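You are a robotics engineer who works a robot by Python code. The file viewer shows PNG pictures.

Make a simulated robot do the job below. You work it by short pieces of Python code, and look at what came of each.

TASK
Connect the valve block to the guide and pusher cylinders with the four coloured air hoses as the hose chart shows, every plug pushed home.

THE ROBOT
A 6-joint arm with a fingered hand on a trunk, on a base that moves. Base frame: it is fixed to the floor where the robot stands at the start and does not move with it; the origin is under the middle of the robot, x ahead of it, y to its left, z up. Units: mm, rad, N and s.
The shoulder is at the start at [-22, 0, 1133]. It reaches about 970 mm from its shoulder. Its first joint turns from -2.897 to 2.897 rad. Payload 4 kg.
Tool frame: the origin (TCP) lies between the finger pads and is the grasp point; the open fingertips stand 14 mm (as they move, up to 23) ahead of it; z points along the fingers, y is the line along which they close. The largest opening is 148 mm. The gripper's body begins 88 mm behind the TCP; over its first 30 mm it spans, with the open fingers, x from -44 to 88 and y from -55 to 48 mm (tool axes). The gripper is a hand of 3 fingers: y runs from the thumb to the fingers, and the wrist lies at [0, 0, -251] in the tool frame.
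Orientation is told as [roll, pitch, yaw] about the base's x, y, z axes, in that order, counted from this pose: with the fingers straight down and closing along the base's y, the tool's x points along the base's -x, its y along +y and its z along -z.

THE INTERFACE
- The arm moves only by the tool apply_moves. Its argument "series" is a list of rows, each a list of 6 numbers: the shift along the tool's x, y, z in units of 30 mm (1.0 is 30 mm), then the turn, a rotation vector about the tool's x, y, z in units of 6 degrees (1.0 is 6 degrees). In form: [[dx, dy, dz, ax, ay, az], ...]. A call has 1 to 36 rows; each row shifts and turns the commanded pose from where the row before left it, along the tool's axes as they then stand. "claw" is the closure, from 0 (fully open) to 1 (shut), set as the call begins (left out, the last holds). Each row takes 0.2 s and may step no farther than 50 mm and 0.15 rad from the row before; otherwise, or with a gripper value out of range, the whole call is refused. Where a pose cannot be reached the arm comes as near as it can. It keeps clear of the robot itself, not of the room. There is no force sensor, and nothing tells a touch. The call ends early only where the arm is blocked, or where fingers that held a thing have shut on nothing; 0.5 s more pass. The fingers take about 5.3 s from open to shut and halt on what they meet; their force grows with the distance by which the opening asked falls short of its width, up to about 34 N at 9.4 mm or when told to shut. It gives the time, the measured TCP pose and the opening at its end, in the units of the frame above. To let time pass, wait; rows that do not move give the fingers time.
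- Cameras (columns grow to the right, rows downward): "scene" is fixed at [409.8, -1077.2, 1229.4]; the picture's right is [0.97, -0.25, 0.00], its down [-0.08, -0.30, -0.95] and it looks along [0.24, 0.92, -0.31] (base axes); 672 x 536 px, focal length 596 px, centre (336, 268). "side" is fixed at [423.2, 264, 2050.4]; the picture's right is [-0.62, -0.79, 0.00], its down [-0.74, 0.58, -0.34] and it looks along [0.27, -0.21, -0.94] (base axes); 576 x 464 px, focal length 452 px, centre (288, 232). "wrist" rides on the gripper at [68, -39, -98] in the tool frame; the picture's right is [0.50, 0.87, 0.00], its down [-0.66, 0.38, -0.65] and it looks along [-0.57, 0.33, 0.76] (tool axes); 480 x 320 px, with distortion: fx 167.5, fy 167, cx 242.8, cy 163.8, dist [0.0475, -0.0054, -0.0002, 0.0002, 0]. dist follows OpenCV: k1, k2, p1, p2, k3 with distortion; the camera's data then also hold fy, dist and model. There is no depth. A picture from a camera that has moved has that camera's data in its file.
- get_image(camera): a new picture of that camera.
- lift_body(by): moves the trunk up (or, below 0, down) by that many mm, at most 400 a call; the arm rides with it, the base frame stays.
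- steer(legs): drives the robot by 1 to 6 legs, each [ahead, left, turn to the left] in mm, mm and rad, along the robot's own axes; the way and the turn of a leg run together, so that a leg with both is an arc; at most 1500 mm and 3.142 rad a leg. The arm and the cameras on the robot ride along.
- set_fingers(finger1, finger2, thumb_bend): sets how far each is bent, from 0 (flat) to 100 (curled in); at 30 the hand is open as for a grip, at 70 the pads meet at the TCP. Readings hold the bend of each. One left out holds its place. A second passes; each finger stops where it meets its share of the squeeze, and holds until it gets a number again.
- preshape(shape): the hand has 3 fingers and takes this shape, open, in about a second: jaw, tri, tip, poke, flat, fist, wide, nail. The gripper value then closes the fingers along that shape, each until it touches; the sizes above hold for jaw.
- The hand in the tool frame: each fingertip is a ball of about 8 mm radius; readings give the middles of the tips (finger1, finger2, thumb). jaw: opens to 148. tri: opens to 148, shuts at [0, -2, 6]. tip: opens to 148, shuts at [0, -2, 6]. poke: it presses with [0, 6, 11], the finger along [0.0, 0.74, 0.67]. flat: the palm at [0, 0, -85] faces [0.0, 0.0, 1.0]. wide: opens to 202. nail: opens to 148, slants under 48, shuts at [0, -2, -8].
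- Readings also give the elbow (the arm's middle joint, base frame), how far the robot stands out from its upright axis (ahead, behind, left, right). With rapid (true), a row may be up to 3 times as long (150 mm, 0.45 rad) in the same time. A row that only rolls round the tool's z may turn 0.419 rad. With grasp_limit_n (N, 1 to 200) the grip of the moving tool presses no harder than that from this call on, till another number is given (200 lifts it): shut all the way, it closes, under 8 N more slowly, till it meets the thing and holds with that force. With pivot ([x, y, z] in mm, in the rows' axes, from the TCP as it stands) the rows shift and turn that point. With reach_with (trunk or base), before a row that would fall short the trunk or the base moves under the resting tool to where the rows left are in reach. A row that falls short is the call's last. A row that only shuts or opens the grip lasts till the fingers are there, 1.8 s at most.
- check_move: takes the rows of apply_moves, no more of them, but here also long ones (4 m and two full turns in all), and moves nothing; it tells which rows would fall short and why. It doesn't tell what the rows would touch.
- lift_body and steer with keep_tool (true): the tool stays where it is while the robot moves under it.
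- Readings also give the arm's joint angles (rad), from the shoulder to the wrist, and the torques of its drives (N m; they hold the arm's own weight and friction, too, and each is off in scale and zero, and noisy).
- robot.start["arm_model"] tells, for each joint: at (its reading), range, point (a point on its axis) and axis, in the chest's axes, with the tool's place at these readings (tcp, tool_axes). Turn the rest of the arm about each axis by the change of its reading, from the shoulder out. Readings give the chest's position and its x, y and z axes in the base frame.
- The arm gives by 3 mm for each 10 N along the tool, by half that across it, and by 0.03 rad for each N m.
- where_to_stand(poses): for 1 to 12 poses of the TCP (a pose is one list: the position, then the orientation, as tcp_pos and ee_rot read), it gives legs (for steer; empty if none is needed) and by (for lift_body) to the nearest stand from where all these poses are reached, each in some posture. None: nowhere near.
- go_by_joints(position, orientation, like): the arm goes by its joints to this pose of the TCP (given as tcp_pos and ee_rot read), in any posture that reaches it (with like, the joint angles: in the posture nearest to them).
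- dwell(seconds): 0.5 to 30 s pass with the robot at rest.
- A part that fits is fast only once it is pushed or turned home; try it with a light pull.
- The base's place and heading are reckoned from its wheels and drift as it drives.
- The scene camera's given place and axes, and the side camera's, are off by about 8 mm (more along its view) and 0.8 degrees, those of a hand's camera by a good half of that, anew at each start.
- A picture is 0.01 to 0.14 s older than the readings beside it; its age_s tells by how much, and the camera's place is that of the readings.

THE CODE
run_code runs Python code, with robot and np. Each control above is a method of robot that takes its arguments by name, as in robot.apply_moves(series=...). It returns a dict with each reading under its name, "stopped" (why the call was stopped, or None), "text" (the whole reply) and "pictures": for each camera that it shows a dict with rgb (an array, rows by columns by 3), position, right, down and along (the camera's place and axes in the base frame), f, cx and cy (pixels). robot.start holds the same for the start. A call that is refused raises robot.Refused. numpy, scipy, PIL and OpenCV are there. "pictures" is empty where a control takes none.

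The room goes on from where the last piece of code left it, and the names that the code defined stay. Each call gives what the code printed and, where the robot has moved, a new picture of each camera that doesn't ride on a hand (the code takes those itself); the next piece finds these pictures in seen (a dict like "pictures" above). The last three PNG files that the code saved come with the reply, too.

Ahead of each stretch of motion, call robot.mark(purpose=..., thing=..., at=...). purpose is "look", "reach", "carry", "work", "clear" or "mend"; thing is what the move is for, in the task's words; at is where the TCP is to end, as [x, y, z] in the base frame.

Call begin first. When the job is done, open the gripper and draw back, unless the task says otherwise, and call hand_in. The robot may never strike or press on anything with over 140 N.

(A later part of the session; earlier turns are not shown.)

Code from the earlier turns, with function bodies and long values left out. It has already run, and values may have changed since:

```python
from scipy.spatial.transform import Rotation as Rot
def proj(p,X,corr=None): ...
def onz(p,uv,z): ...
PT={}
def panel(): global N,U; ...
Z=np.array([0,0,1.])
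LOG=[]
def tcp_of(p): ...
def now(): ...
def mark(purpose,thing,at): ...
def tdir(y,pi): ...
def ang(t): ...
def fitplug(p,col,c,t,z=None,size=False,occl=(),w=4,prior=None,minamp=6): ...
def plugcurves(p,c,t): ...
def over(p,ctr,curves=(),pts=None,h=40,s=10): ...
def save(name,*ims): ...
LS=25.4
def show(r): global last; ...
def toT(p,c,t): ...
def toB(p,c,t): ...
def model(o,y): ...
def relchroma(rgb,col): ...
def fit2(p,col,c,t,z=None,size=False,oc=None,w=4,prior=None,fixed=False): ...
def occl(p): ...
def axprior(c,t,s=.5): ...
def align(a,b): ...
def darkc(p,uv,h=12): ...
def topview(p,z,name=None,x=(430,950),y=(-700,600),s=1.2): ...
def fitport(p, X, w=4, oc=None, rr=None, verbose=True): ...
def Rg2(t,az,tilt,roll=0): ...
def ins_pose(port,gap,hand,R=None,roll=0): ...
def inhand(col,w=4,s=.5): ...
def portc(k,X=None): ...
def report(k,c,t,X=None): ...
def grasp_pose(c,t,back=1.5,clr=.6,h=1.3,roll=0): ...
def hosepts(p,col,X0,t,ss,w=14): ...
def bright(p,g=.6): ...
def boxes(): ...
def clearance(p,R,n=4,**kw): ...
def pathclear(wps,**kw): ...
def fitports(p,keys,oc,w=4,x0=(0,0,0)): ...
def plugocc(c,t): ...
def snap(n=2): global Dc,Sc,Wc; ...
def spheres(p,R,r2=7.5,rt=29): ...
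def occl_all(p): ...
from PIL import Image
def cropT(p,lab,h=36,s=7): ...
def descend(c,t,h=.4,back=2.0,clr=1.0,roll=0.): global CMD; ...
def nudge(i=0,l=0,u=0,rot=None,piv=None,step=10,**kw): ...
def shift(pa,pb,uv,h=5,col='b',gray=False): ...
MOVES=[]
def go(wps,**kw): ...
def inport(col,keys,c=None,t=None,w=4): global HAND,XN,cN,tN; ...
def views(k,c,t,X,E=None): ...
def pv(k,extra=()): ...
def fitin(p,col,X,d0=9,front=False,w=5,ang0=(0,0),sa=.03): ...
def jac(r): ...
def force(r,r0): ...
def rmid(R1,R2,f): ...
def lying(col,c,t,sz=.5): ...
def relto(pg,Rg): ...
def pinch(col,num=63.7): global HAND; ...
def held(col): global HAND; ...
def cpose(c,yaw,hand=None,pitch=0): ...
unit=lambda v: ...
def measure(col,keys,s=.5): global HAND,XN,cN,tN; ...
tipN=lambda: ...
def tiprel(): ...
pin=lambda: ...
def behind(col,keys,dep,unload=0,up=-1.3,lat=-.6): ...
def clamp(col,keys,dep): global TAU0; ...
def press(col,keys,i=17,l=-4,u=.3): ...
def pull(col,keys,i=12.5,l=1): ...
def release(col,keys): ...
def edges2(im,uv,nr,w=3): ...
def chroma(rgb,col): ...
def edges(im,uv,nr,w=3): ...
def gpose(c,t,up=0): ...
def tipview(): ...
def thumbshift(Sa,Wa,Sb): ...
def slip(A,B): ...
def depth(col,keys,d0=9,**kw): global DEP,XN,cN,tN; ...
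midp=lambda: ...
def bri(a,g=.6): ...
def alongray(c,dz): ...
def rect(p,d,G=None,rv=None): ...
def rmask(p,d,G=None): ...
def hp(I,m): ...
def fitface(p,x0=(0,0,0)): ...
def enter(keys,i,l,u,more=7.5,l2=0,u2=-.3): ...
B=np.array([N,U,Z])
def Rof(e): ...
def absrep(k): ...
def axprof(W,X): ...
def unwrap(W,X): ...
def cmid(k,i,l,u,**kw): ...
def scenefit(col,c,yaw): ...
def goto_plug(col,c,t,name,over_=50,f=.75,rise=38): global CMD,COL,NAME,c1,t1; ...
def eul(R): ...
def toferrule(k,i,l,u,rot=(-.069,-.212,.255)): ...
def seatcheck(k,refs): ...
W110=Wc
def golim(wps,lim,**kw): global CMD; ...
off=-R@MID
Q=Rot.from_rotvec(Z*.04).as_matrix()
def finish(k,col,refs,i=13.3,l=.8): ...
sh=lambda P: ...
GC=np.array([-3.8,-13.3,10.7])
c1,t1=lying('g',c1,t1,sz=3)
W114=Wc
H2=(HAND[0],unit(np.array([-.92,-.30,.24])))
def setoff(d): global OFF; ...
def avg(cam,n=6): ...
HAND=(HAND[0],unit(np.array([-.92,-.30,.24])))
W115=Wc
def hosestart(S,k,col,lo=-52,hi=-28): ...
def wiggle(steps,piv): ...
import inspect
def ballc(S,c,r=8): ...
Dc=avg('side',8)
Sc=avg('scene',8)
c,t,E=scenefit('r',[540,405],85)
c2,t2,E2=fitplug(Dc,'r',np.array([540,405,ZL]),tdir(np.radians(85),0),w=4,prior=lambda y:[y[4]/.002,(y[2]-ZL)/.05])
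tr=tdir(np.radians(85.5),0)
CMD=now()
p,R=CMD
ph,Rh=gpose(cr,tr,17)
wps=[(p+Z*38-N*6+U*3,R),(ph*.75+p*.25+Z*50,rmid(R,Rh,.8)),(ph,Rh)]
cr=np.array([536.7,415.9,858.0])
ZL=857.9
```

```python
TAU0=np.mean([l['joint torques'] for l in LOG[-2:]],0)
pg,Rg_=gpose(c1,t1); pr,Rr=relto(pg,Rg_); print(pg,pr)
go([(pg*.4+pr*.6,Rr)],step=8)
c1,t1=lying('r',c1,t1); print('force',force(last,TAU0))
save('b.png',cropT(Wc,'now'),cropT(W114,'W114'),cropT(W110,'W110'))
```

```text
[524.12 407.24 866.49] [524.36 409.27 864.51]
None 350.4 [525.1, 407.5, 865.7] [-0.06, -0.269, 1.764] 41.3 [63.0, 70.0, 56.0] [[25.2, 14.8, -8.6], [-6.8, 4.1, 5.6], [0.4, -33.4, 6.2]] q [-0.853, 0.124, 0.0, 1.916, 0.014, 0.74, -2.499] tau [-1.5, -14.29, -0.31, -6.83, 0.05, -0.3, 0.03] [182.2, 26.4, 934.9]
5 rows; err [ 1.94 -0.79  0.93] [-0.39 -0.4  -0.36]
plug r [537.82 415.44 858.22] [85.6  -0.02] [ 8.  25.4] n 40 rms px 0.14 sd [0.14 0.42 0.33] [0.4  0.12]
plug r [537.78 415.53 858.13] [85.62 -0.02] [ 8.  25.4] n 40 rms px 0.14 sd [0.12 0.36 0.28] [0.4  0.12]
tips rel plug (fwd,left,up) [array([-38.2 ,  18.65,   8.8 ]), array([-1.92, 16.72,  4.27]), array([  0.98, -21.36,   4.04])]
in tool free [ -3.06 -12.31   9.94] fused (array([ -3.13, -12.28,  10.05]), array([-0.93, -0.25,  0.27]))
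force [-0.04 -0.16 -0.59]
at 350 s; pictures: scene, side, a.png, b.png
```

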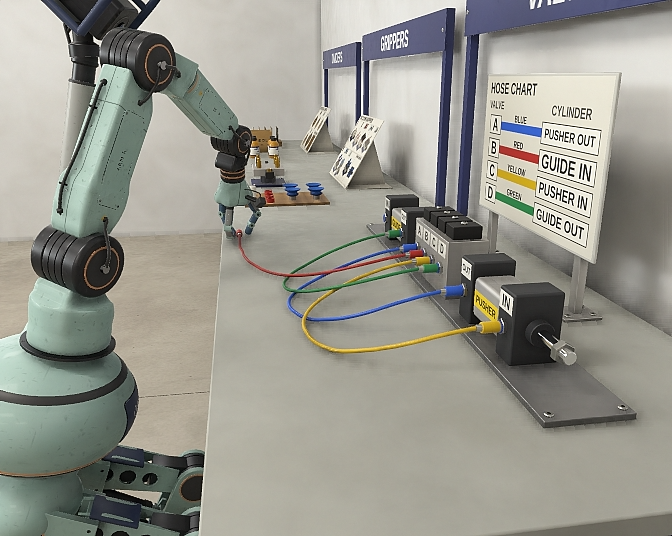

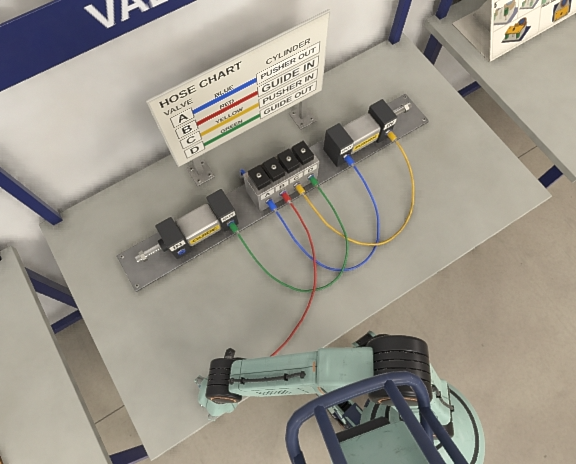

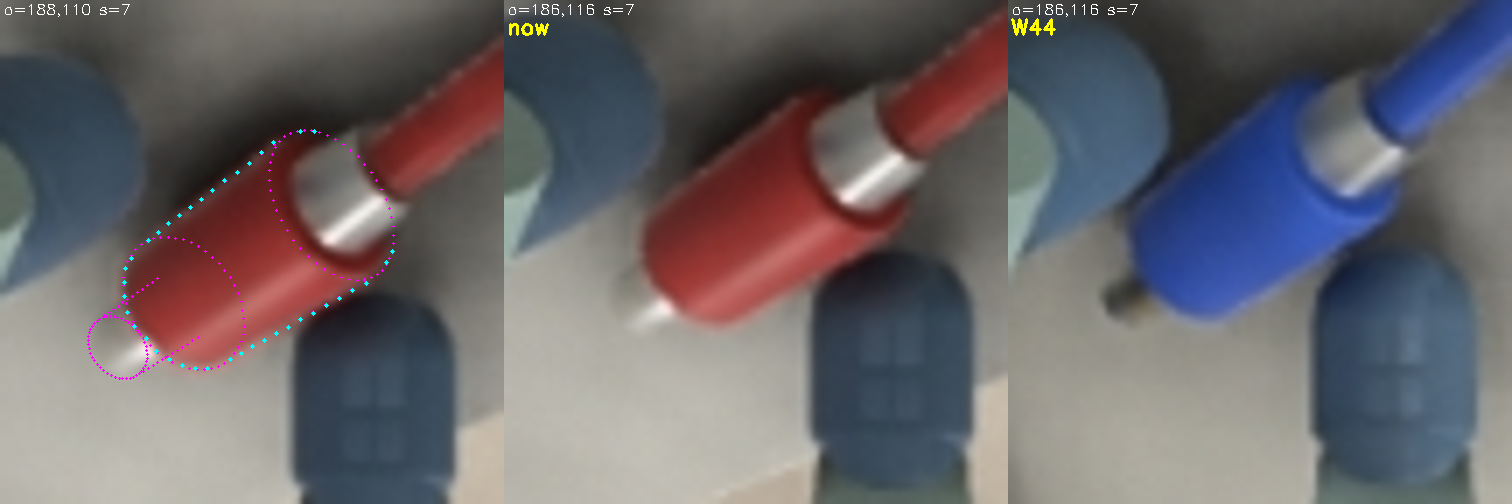

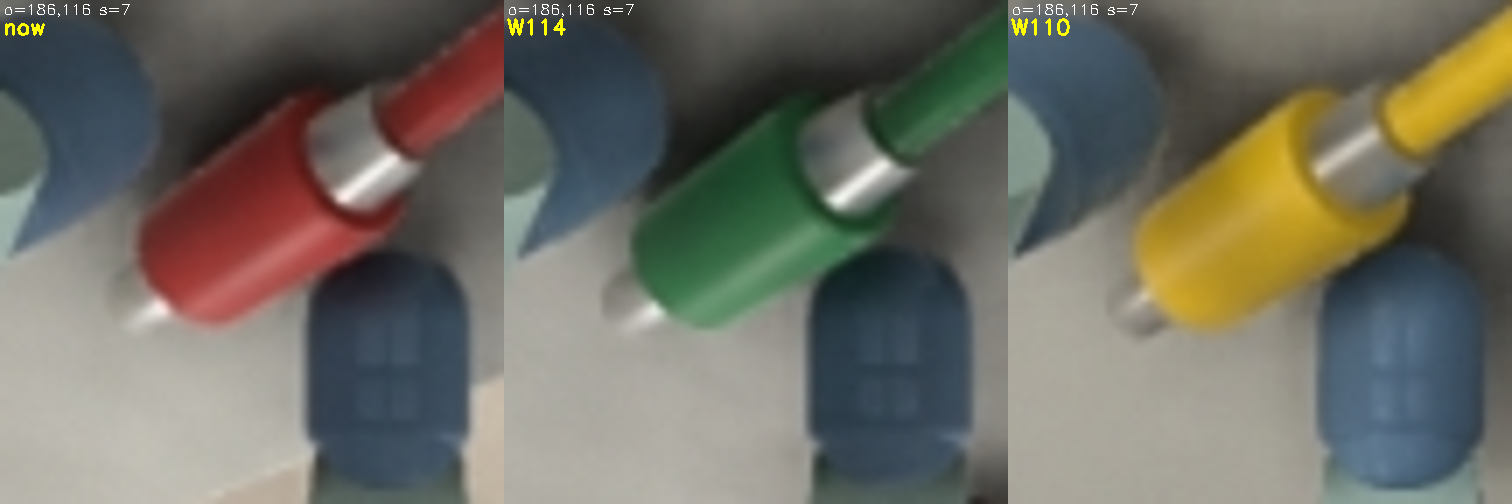

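```python
W129=Wc
for k,col in (('W44','b'),('W110','y'),('W114','g'),('W129','r')):
    W=globals()[k]; p,R=tcp_of(W); c,t=toB(W,np.array([-3.8,-13.,10]),unit([-.93,-.25,.27]))
    for w in(4,2): c,t,E=fitplug(W,col,c,t,occl=occl_all(W),w=w,prior=lambda y:[y[4]/.002])
    print(k,toT(W,c,t)[0],'tcp above plug',p[2]-c[2],'px',proj(W,c))
```

```text
plug b [801.79  37.44 856.35] [47.07 -0.  ] [ 8.  25.4] n 40 rms px 0.15 sd [0.18 0.39 0.32] [0.37 0.11]
plug b [801.77  37.41 856.37] [47.07 -0.  ] [ 8.  25.4] n 40 rms px 0.15 sd [0.18 0.39 0.32] [0.37 0.11]
W44 [ -3.19 -14.18  10.38] tcp above plug 8.0565955552363 px [222.13 145.44]
plug y [ 576.05 -559.31  854.46] [-85.15   0.01] [ 8.  25.4] n 40 rms px 0.22 sd [0.24 0.5  0.39] [0.44 0.11]
plug y [ 576.05 -559.32  854.46] [-85.17   0.01] [ 8.  25.4] n 40 rms px 0.21 sd [0.23 0.49 0.38] [0.43 0.11]
W110 [ -3.7  -13.08   9.72] tcp above plug 7.570733257670554 px [223.12 147.08]
plug g [607.2  402.49 858.02] [86.36 -0.01] [ 8.  25.4] n 39 rms px 0.14 sd [0.16 0.5  0.36] [0.39 0.12]
plug g [607.2  402.51 858.01] [86.39 -0.01] [ 8.  25.4] n 39 rms px 0.14 sd [0.16 0.5  0.36] [0.39 0.12]
W114 [ -3.91 -13.17   9.8 ] tcp above plug 7.656951231296944 px [222.89 147.16]
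plug r [537.82 415.41 858.24] [85.61 -0.02] [ 8.  25.4] n 40 rms px 0.14 sd [0.14 0.42 0.33] [0.4  0.12]
plug r [537.79 415.47 858.17] [85.62 -0.02] [ 8.  25.4] n 40 rms px 0.15 sd [0.14 0.42 0.33] [0.4  0.12]
W129 [ -3.09 -12.28   9.99] tcp above plug 8.059411419556454 px [224.5 146.7]
at 350 s; pictures: none, as the robot has not moved
```

```python
pinch('r'); print(force(last,TAU0))
save('b.png',cropT(Wc,'now'),cropT(W115,'W115'))
```

```text
None 351.7 [524.7, 408.8, 866.9] [-0.06, -0.271, 1.764] 30.3 [63.0, 69.0, 64.0] [[25.2, 14.8, -8.6], [-8.4, 4.3, 6.4], [-0.2, -19.9, 6.0]] q [-0.855, 0.122, 0.0, 1.916, 0.014, 0.74, -2.498] tau [-1.4, -13.79, -0.34, -6.6, 0.14, -0.15, 0.0] [182.2, 26.4, 934.9]
plug r [532.22 415.24 858.28] [84.18 -0.91] [ 8.  25.4] n 19 rms px 0.1 sd [0.31 0.58 0.55] [1.   1.33]
plug r [532.29 415.13 858.39] [84.28 -1.18] [ 8.  25.4] n 19 rms px 0.09 sd [0.32 0.6  0.58] [1.01 1.35]
tips rel plug (fwd,left,up) [array([-38.08,  13.25,   8.44]), array([-0.05, 12.96,  4.22]), array([ -1.01, -12.58,   3.82])]
HAND (array([-3.6 , -7.87, 10.2 ]), array([-0.92, -0.28,  0.29])) tcp moved [-1.12 -0.02  0.44] d 25.554647326856223
[-0.61 -0.24 -0.95]
at 352 s; pictures: scene, side, a.png, b.png
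```

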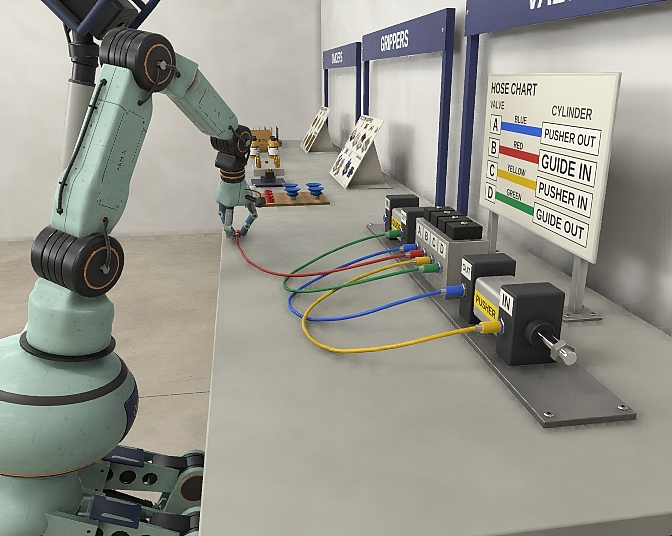

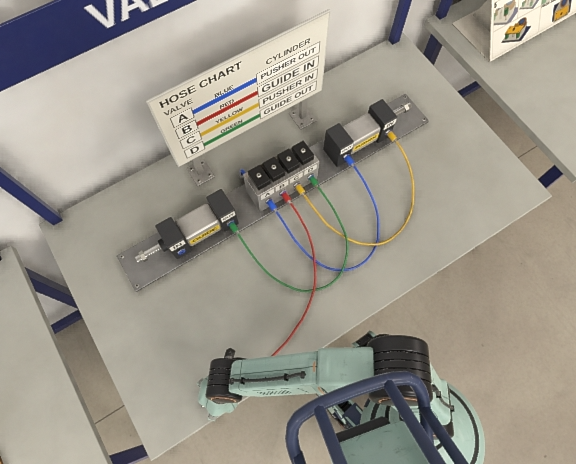

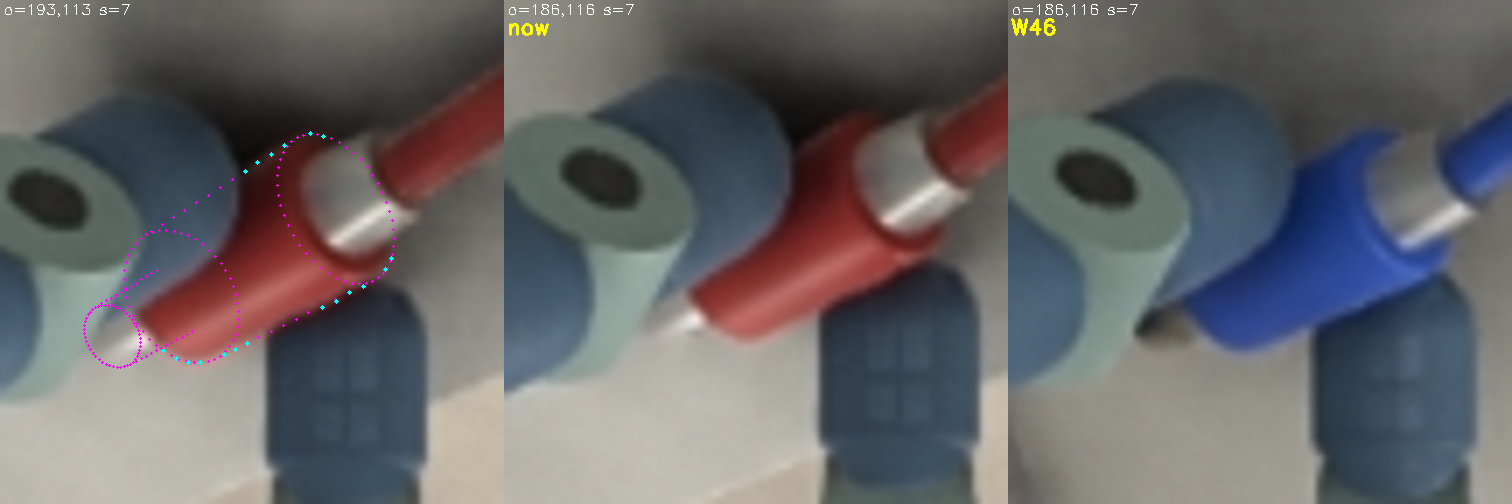

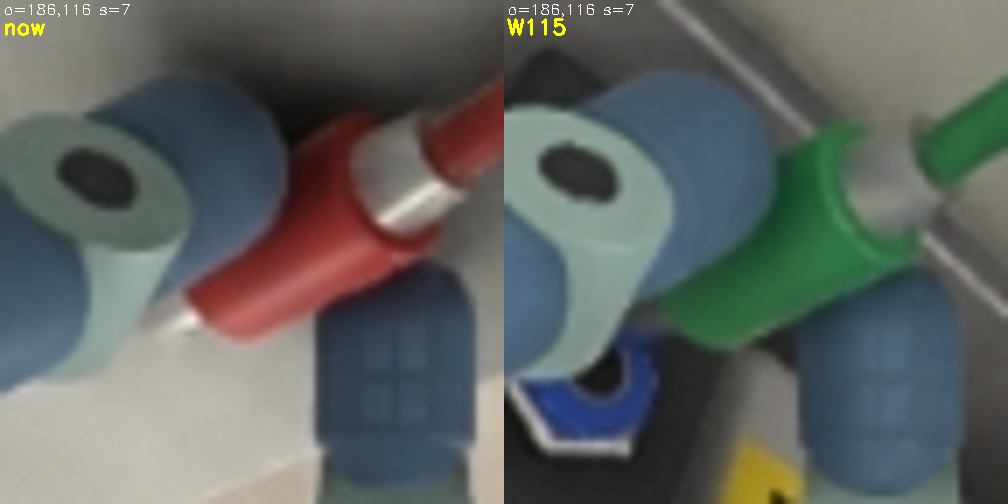

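```python
W130=Wc
KEYS=['GI','GO']
CMD=now(); p,R=CMD
mark('carry','red hose plug to GUIDE IN',ins_pose(PT['GI'],0,H2)[0])
go([(p+np.array([2.5,-2.,10]),R)],step=6)
snap(); c,t,E=inhand('r')
save('a.png',over(Wc,c,plugcurves(Wc,c,t),E,h=36,s=7),cropT(Wc,'now'),cropT(W115,'W115'))
```

```text
None 352.9 [526.5, 407.4, 875.4] [-0.06, -0.271, 1.764] 30.3 [63.0, 69.0, 63.0] [[25.2, 14.8, -8.6], [-7.7, 3.9, 6.8], [0.0, -21.1, 5.1]] q [-0.853, 0.11, 0.0, 1.899, 0.014, 0.77, -2.499] tau [-1.42, -13.83, -0.32, -7.36, 0.09, -0.21, 0.01] [182.2, 26.4, 934.9]
4 rows; err [-1.23  1.96  0.72] [ 0.04 -0.04 -0.01]
plug r [534.53 415.82 869.17] [80.85 -0.91] [ 8.  25.4] n 20 rms px 0.21 sd [0.34 0.62 0.59] [1.34 1.7 ]
tips rel plug (fwd,left,up) [array([-39.56,  11.95,   8.22]), array([-1.95, 13.26,  3.46]), array([ -1.1 , -12.92,   4.55])]
in hand (array([-4.03, -9.  , 10.22]), array([-0.9 , -0.33,  0.29]))
at 353 s; pictures: scene, side, a.png
```

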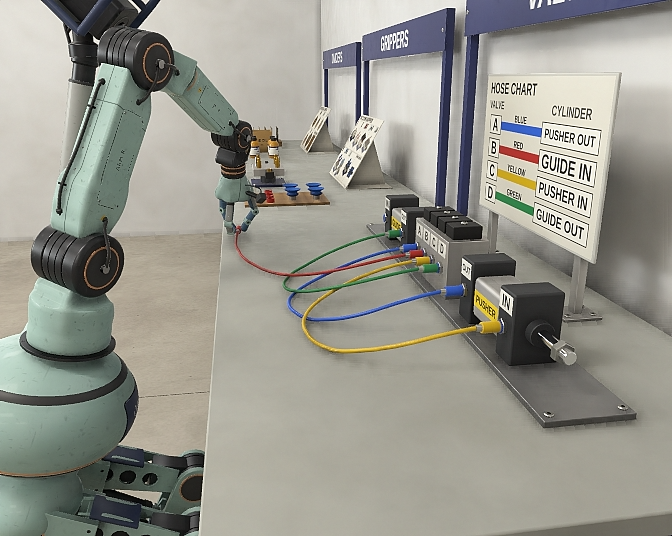

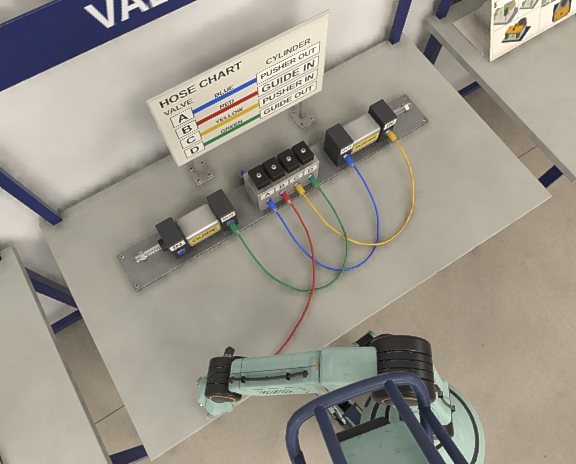

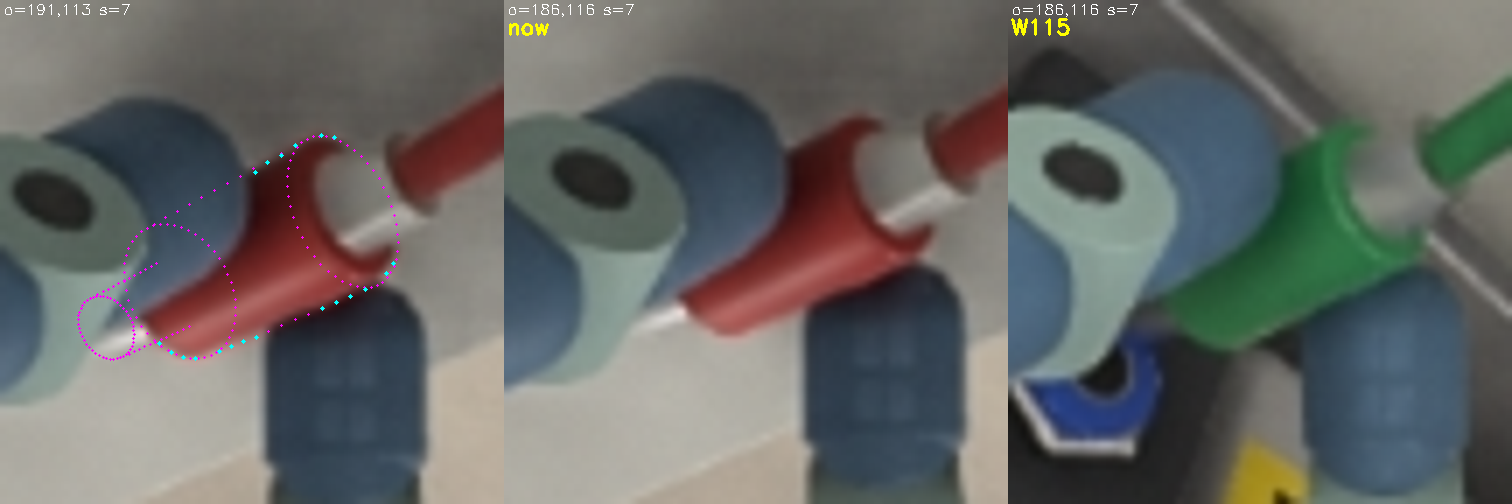

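```python
W131=Wc; HAND=toT(Wc,c,t)
ks=sorted([k for k in globals() if k[0]=='W' and k[1:].isdigit()],key=lambda s:int(s[1:]))
sel=[k for k in ks if isinstance(globals()[k],dict) and 'ft' in globals()[k] and -26<globals()[k]['ft'][2][1]<-18 and int(k[1:])>30]
print(sel)
ims=[cropT(globals()[k],k+' z%d'%tcp_of(globals()[k])[0][2],h=32,s=4) for k in sel][-24:]
while len(ims)%6: ims.append(ims[0]*0)
Image.fromarray(np.vstack([np.hstack(ims[i:i+6]) for i in range(0,len(ims),6)])).save('a.png')
```

```text
['W32', 'W35', 'W38', 'W39', 'W45', 'W46', 'W47', 'W48', 'W49', 'W50', 'W51', 'W52', 'W53', 'W70', 'W71', 'W72', 'W73', 'W74', 'W75', 'W76', 'W77', 'W80', 'W81', 'W82', 'W83', 'W84', 'W87', 'W91', 'W92', 'W93', 'W94', 'W95', 'W96', 'W104', 'W105', 'W111', 'W115', 'W116', 'W118', 'W119', 'W130', 'W131']
at 353 s; pictures: a.png
```

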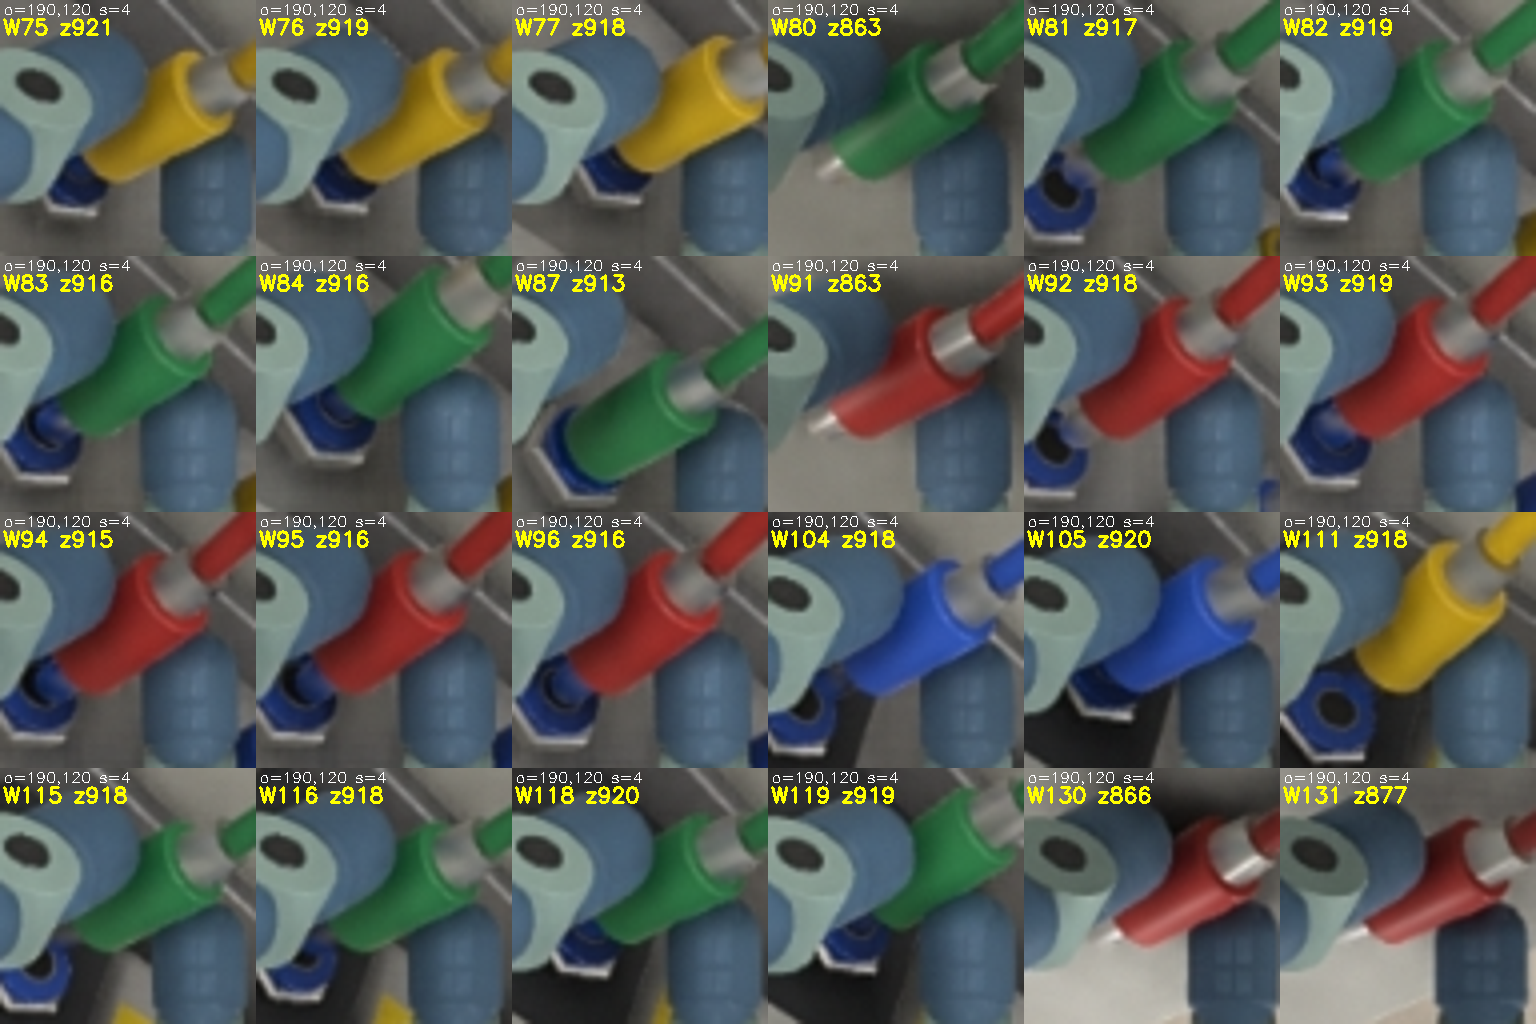

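```python
H2=(np.array([-4.2,-9.4,10.1]),unit([-.92,-.30,.24]))
EXTRA=plugocc(PT['GO']-N*LS/2,N)
wps=[cpose([573,406,892],67,H2),cpose([658,374,908],45,H2),cpose([743,322,912],21,H2),cpose([803,281,912],3,H2),ins_pose(PT['GI'],8,H2)]
pc=pathclear(wps); print(pc); assert pc[0]>4
go(wps,step=30,astep=.1,blend=10)
W132=measure('r',KEYS,s=.3)
```

```text
(24.1, 'F2dip', 'GI')
None 357.0 [838.0, 277.4, 916.6] [-0.071, -0.231, 0.233] 30.2 [63.0, 69.0, 63.0] [[25.2, 14.8, -8.6], [-8.9, 4.4, 6.8], [0.0, -21.1, 5.1]] q [-0.454, 0.513, 0.0, 1.031, -0.234, 1.189, -1.281] tau [-1.08, -22.23, -0.16, -7.94, -0.18, -0.31, -0.03] [182.1, 26.4, 934.9]
18 rows; err [ 1.67  2.74 -3.45] [0.14 0.1  0.36]
plug r [846.98 269.82 908.22] [-9.35  4.74] [ 8.  25.4] n 22 rms px 0.19 sd [0.55 0.32 0.59] [1.52 2.24]
tips rel plug (fwd,left,up) [array([-39.14,  10.77,  13.49]), array([-1.66, 14.29,  3.92]), array([ -0.5 , -12.71,   5.28])]
in hand (array([-4.44, -9.3 , 10.65]), array([-0.91, -0.38,  0.16]))
ports shift (in,left,up) [-0.22  2.7  -1.52] sd [1.01 0.52 0.83] n [5, 0] rms 0.06
tip rel port (in,left,up) [-6.18 -1.38 -0.22] yaw,pitch off [-3.88  4.74]
at 357 s; pictures: scene, side, a.png, b.png
```

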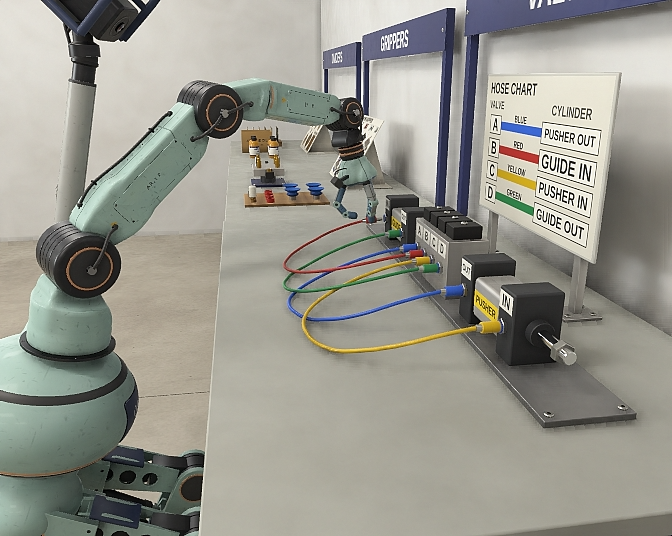

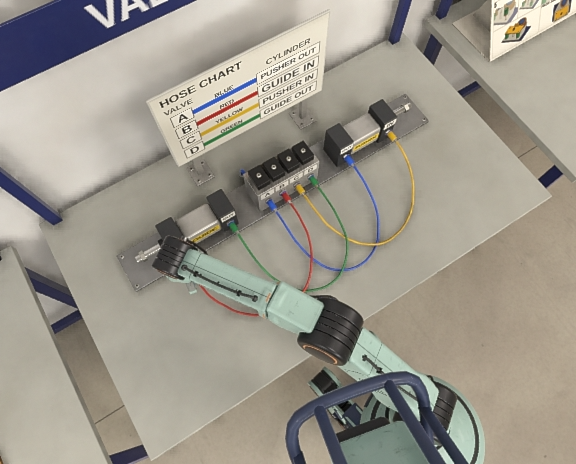

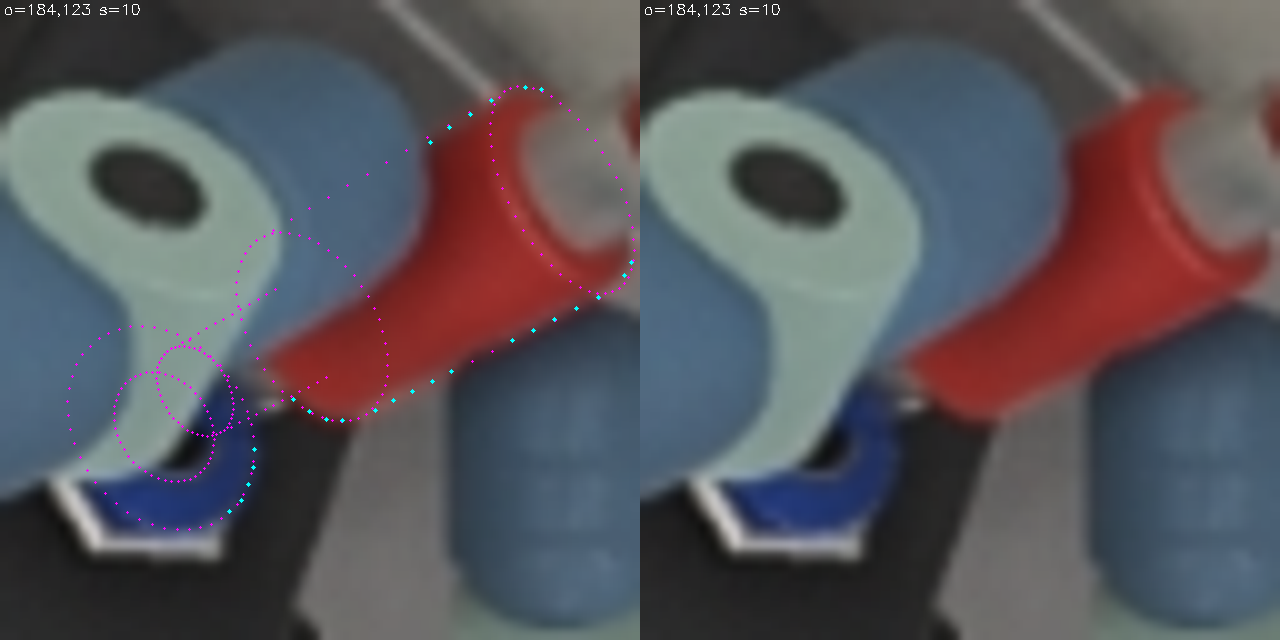

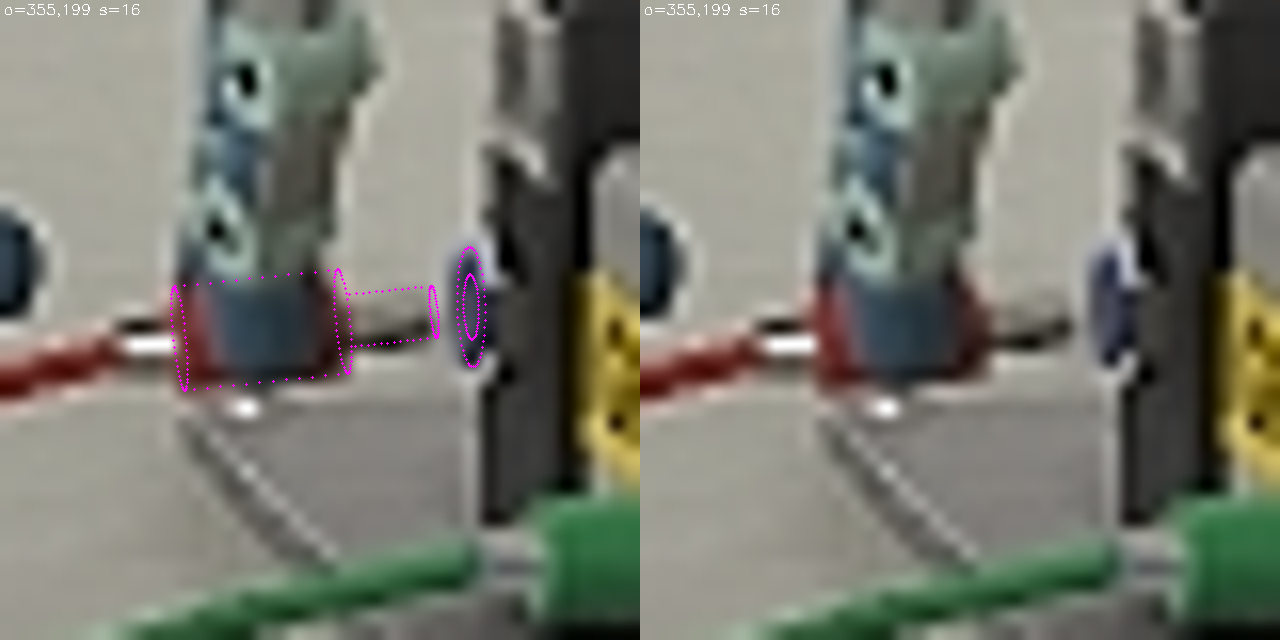

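```python
print(CMD[0],now()[0],last['tcp_pos'])
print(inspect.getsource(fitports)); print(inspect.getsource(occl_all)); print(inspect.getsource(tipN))
p,R=CMD; Q=Rot.from_rotvec(np.radians(4.5)*U+np.radians(3.5)*Z).as_matrix(); off=now()[0]-tipN()
for i in(4,14,18): print(clearance(p-off+Q@off+N*i,Q@R,1)[:2])
for M in MOVES:
    if np.linalg.norm(M['c1'][0]-M['c0'][0])>100 and M['c1'][0][2]>905:
        j=[i for i,x in enumerate(MOVES) if x is M][0]
        print([ (B@(x['n1'][0]-x['c1'][0])).round(1).tolist() for x in MOVES[j:j+4]])
```

```text
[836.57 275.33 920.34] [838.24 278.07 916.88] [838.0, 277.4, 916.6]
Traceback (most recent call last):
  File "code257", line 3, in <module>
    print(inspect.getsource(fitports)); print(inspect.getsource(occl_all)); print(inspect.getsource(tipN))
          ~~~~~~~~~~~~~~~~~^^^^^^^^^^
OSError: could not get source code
at 357 s; pictures: none, as the robot has not moved
```

```python
p,R=CMD; Q=Rot.from_rotvec(np.radians(4.5)*U+np.radians(3.5)*Z).as_matrix(); off=now()[0]-tipN()
for i in(4,14,18): print(clearance(p-off+Q@off+N*i,Q@R,1)[:2])
for j,M in enumerate(MOVES):
    if np.linalg.norm(M['c1'][0]-M['c0'][0])>60 and M['c1'][0][2]>905:
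        print([ (B@(x['n1'][0]-x['c1'][0])).round(1).tolist() for x in MOVES[j:j+4]])
print([l['chest position'] for l in LOG[-8:]])
```

```text
[(20.8, 'F2dip', 'GI')]
[(12.7, 'Ttip', 'GI')]
[(9.3, 'Ttip', 'GI')]
[[1.6, -1.4, -1.4], [0.7, -1.0, -0.1], [2.0, -2.4, -0.6], [-1.1, -0.9, 0.3]]
[[-1.4, -2.2, -0.1], [0.3, -0.6, 2.4], [-0.3, -0.7, 1.7], [-0.8, -0.5, -0.0]]
[[-0.9, -2.2, 1.8], [-1.8, -2.4, 3.3], [-0.6, -2.6, 0.6], [-1.4, -1.8, 2.2]]
[[1.9, -0.8, -0.3], [0.6, -0.5, -1.2], [1.5, -0.4, -1.2], [-0.3, -1.3, -0.0]]
[[-1.1, -0.3, -0.2], [-1.7, -0.2, 2.1], [0.4, 0.1, -0.2], [-2.0, 0.9, -0.5]]
[[1.4, -0.1, 1.3], [-0.9, -0.2, -1.4], [1.4, -1.1, -0.2], [0.8, -0.1, -0.3]]
[[1.4, 0.2, 0.6], [-0.7, 0.7, -0.1], [-0.7, -1.3, -0.3], [0.5, -1.0, -0.4]]
[[1.4, 2.9, -3.5]]
[[182.3, 26.7, 934.9], [182.2, 26.4, 934.9], [182.2, 26.4, 934.9], [182.2, 26.4, 934.9], [182.2, 26.4, 934.9], [182.2, 26.4, 934.9], [182.2, 26.4, 934.9], [182.1, 26.4, 934.9]]
at 357 s; pictures: none, as the robot has not moved
```

```python
nudge(4.0,2.2,-.9,rot=(0,4.5,3.5),piv=tipN())
W133=measure('r',KEYS,s=.3); print(force(last,LOG[-2]))
```

```text
None 357.9 [840.0, 275.9, 919.3] [-0.041, -0.157, 0.282] 30.1 [63.0, 69.0, 63.0] [[25.2, 14.8, -8.6], [-8.9, 4.4, 6.8], [0.0, -21.1, 5.1]] q [-0.429, 0.579, 0.0, 0.888, -0.161, 1.321, -1.393] tau [-1.08, -22.9, -0.48, -8.03, 0.0, -0.15, -0.01] [182.3, 26.4, 934.9]
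3 rows; err [-0.93  2.99 -2.23] [0.33 0.19 0.04]
plug r [848.7  270.4  910.16] [-6.72  3.12] [ 8.  25.4] n 21 rms px 0.25 sd [0.46 0.34 0.59] [1.7 2.6]
tips rel plug (fwd,left,up) [array([-38.94,  10.16,  15.99]), array([-2.05, 14.06,  4.49]), array([ -0.55, -12.93,   5.78])]
in hand (array([-4.88, -9.26, 11.18]), array([-0.92, -0.39,  0.11]))
ports shift (in,left,up) [0. 0. 0.] sd [1. 3. 3.] n [0, 0] rms nan
tip rel port (in,left,up) [-4.63  3.29 -0.57] yaw,pitch off [-1.25  3.12]
[-1.01  0.1   0.84]
at 358 s; pictures: scene, side, a.png, b.png
```

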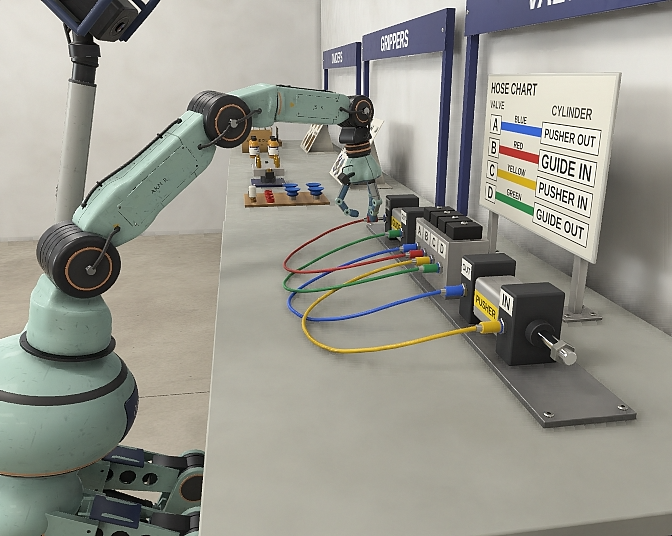

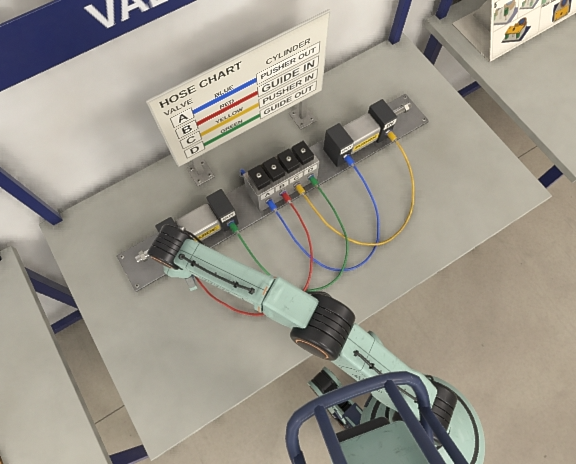

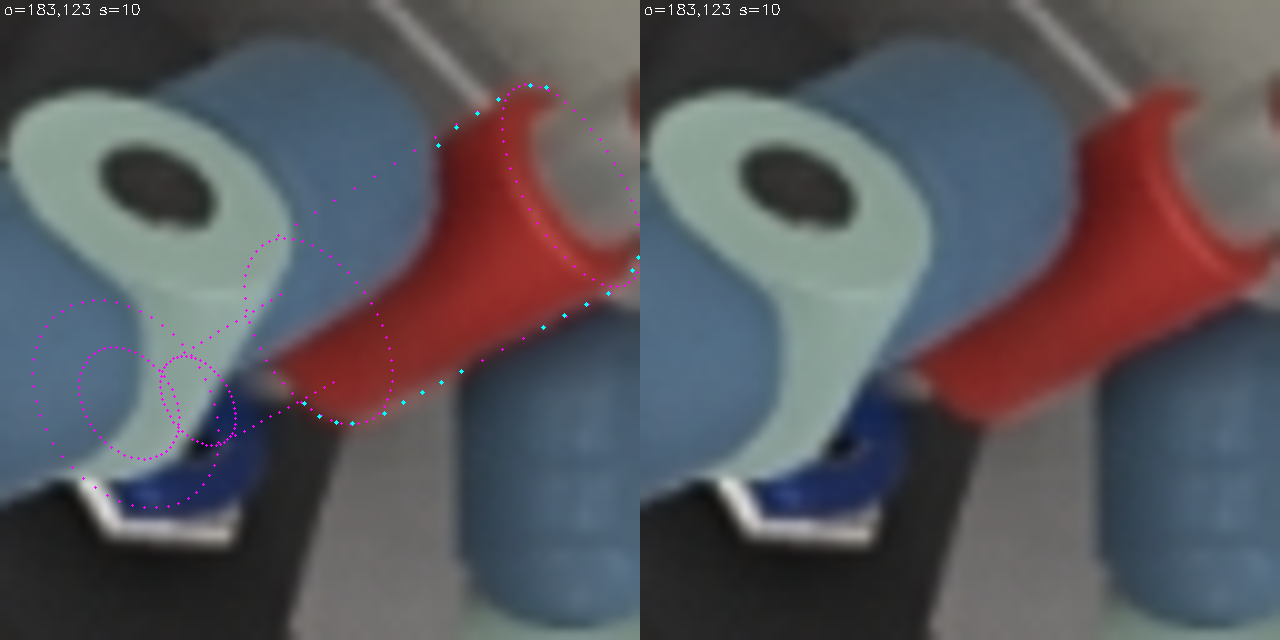

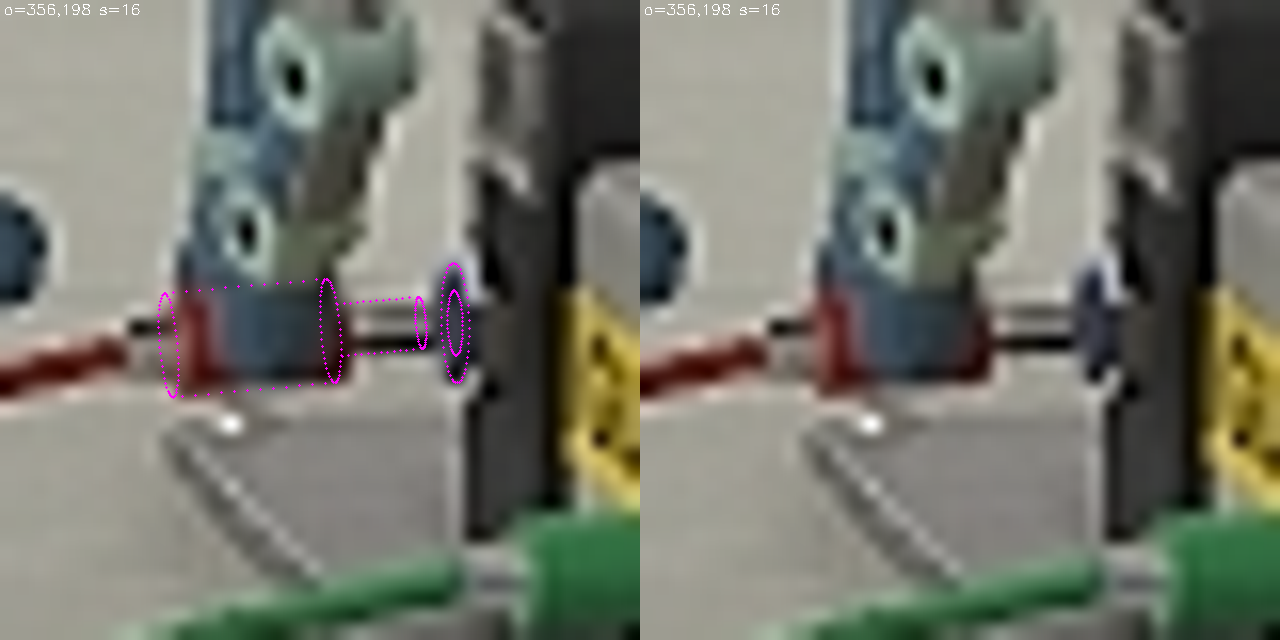

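```python
HAND=(np.array([-4.44,-9.3,10.65]),unit([-.91,-.38,.16]))
TAU0=np.mean([l['joint torques'] for l in LOG[-1:]],0)
Wa=Wc; S133=Sc
nudge(5.3,-.1,0,step=20); snap(); f=force(last,TAU0); s=slip(Wa,Wc); print('force',f)
m=PT['GI']-N*22; ax=PT['GI']+np.outer(np.arange(-65,5,1.5),N)
save('b.png',over(S133,m,[ax],h=20,s=16),over(Sc,m,[ax],h=20,s=16))
save('c.png',cropT(Wa,'before',s=9),cropT(Wc,'now',s=9))
```

```text
None 358.6 [844.7, 278.0, 919.6] [-0.041, -0.155, 0.282] 28.3 [63.0, 71.0, 63.0] [[25.2, 14.8, -8.6], [-6.5, 0.6, 4.9], [-0.5, -17.7, 5.1]] q [-0.428, 0.599, 0.0, 0.855, -0.159, 1.335, -1.398] tau [-1.48, -23.51, -0.19, -7.68, -0.12, -0.24, 0.04] [182.1, 26.4, 934.9]
1 rows; err [-0.42  3.43 -3.99] [0.48 0.2  0.04]
rear shift: fwd mm 1.1 perp px (+ = up/left) -1.86
force [ 0.27 -0.12 -0.21]
at 359 s; pictures: scene, side, b.png, c.png
```

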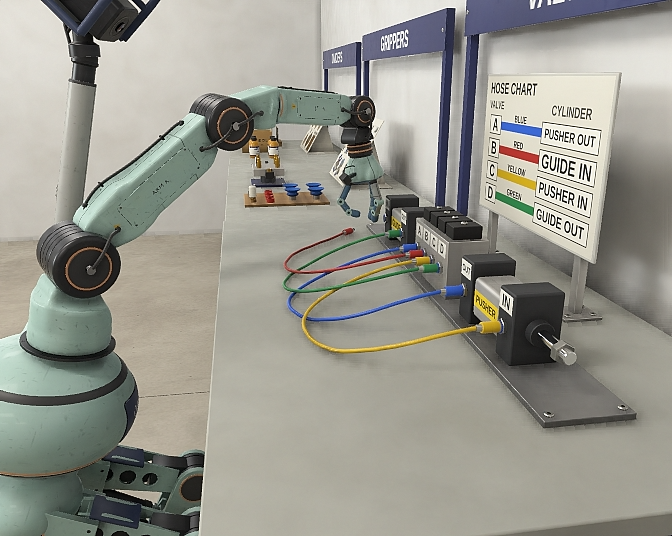

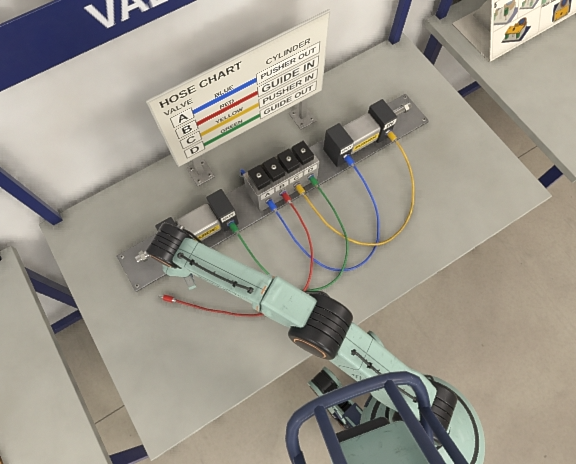

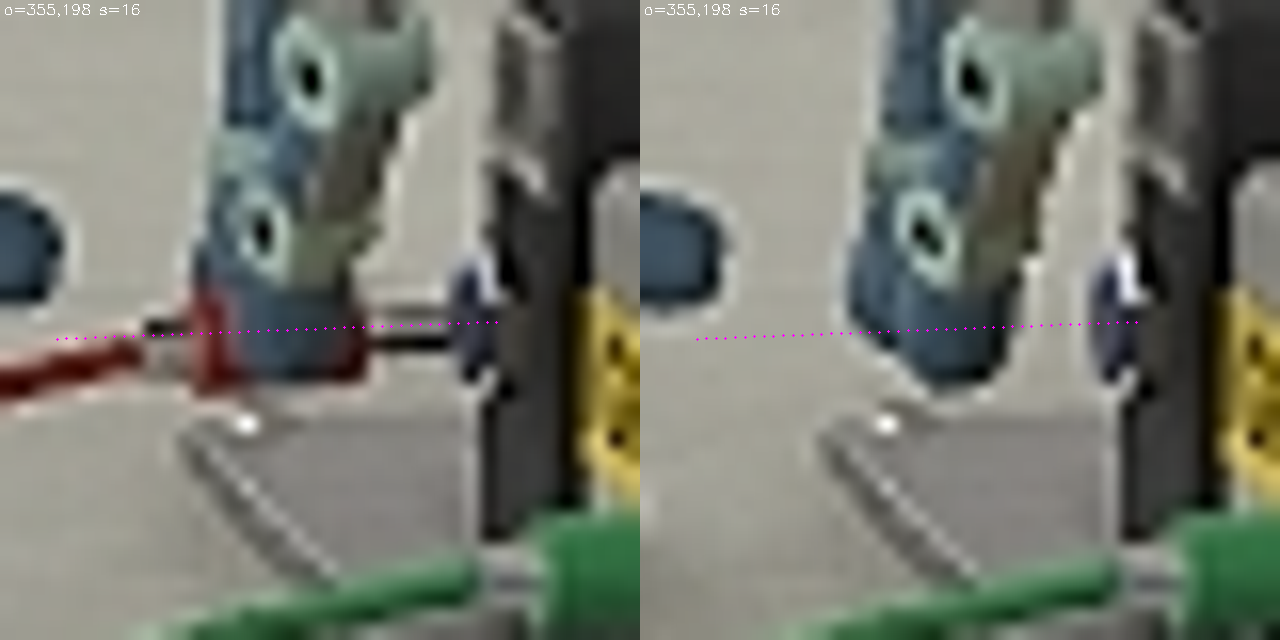

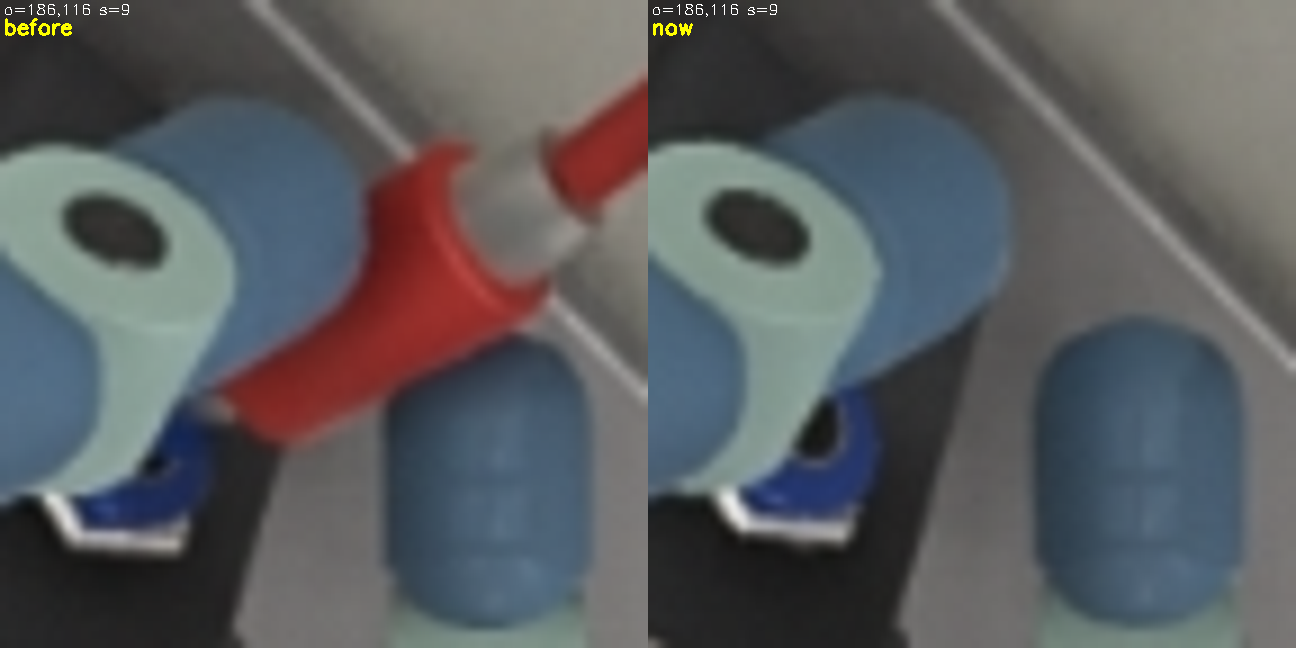

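```python
W134=Wc
Dc=avg('side',8); Sc=avg('scene',8)
q=onz(Dc,[167,298],858); print(q)
c2,t2=np.array([q[0],q[1],858.]),tdir(np.radians(28),0)
for w in(4,2): c2,t2,E2=fitplug(Dc,'r',c2,t2,w=w,prior=lambda y:[y[4]/.002,(y[2]-858)/.05])
c,t,E=scenefit('r',c2,np.degrees(ang(t2)[0]))
cw,tw,Ew=fitplug(Wc,'r',c2,t2,occl=occl_all(Wc),w=5,prior=lambda y:[y[4]/.002,(y[2]-857.5)/1])
topview(Dc,ZL,'b.png',x=(560,960),y=(0,480),s=2.4)
save('c.png',over(Sc,c,plugcurves(Sc,c,t),E,h=16,s=16),over(Dc,c2,plugcurves(Dc,c2,t2),E2,h=16,s=16),over(Wc,cw,plugcurves(Wc,cw,tw),Ew,h=32,s=8))
XG,EG=fitports(Wc,['GI','GO'],occl_all(Wc)+EXTRA)
```

```text
[817.71 365.   858.  ]
plug r [813.48 363.02 858.  ] [36.09 -0.  ] [ 8.  25.4] n 40 rms px 0.45 sd [0.28 0.24 0.05] [1.64 0.11]
plug r [813.47 363.   858.  ] [36.07 -0.  ] [ 8.  25.4] n 40 rms px 0.45 sd [0.28 0.24 0.05] [1.67 0.11]
plug r [813.69 366.51 857.9 ] [37.67  0.01] [ 8.  25.4] n 40 rms px 0.31 sd [0.51 0.88 0.05] [2.86 0.11]
plug r [813.69 366.53 857.9 ] [37.49  0.01] [ 8.  25.4] n 40 rms px 0.32 sd [0.51 0.89 0.05] [2.88 0.11]
plug r [815.41 365.3  857.54] [38.9  0. ] [ 8.  25.4] n 5 rms px 0.03 sd [1.26 1.8  0.99] [12.14  0.11]
ports shift (in,left,up) [0. 0. 0.] sd [1. 3. 3.] n [0, 0] rms nan
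at 359 s; pictures: b.png, c.png
```

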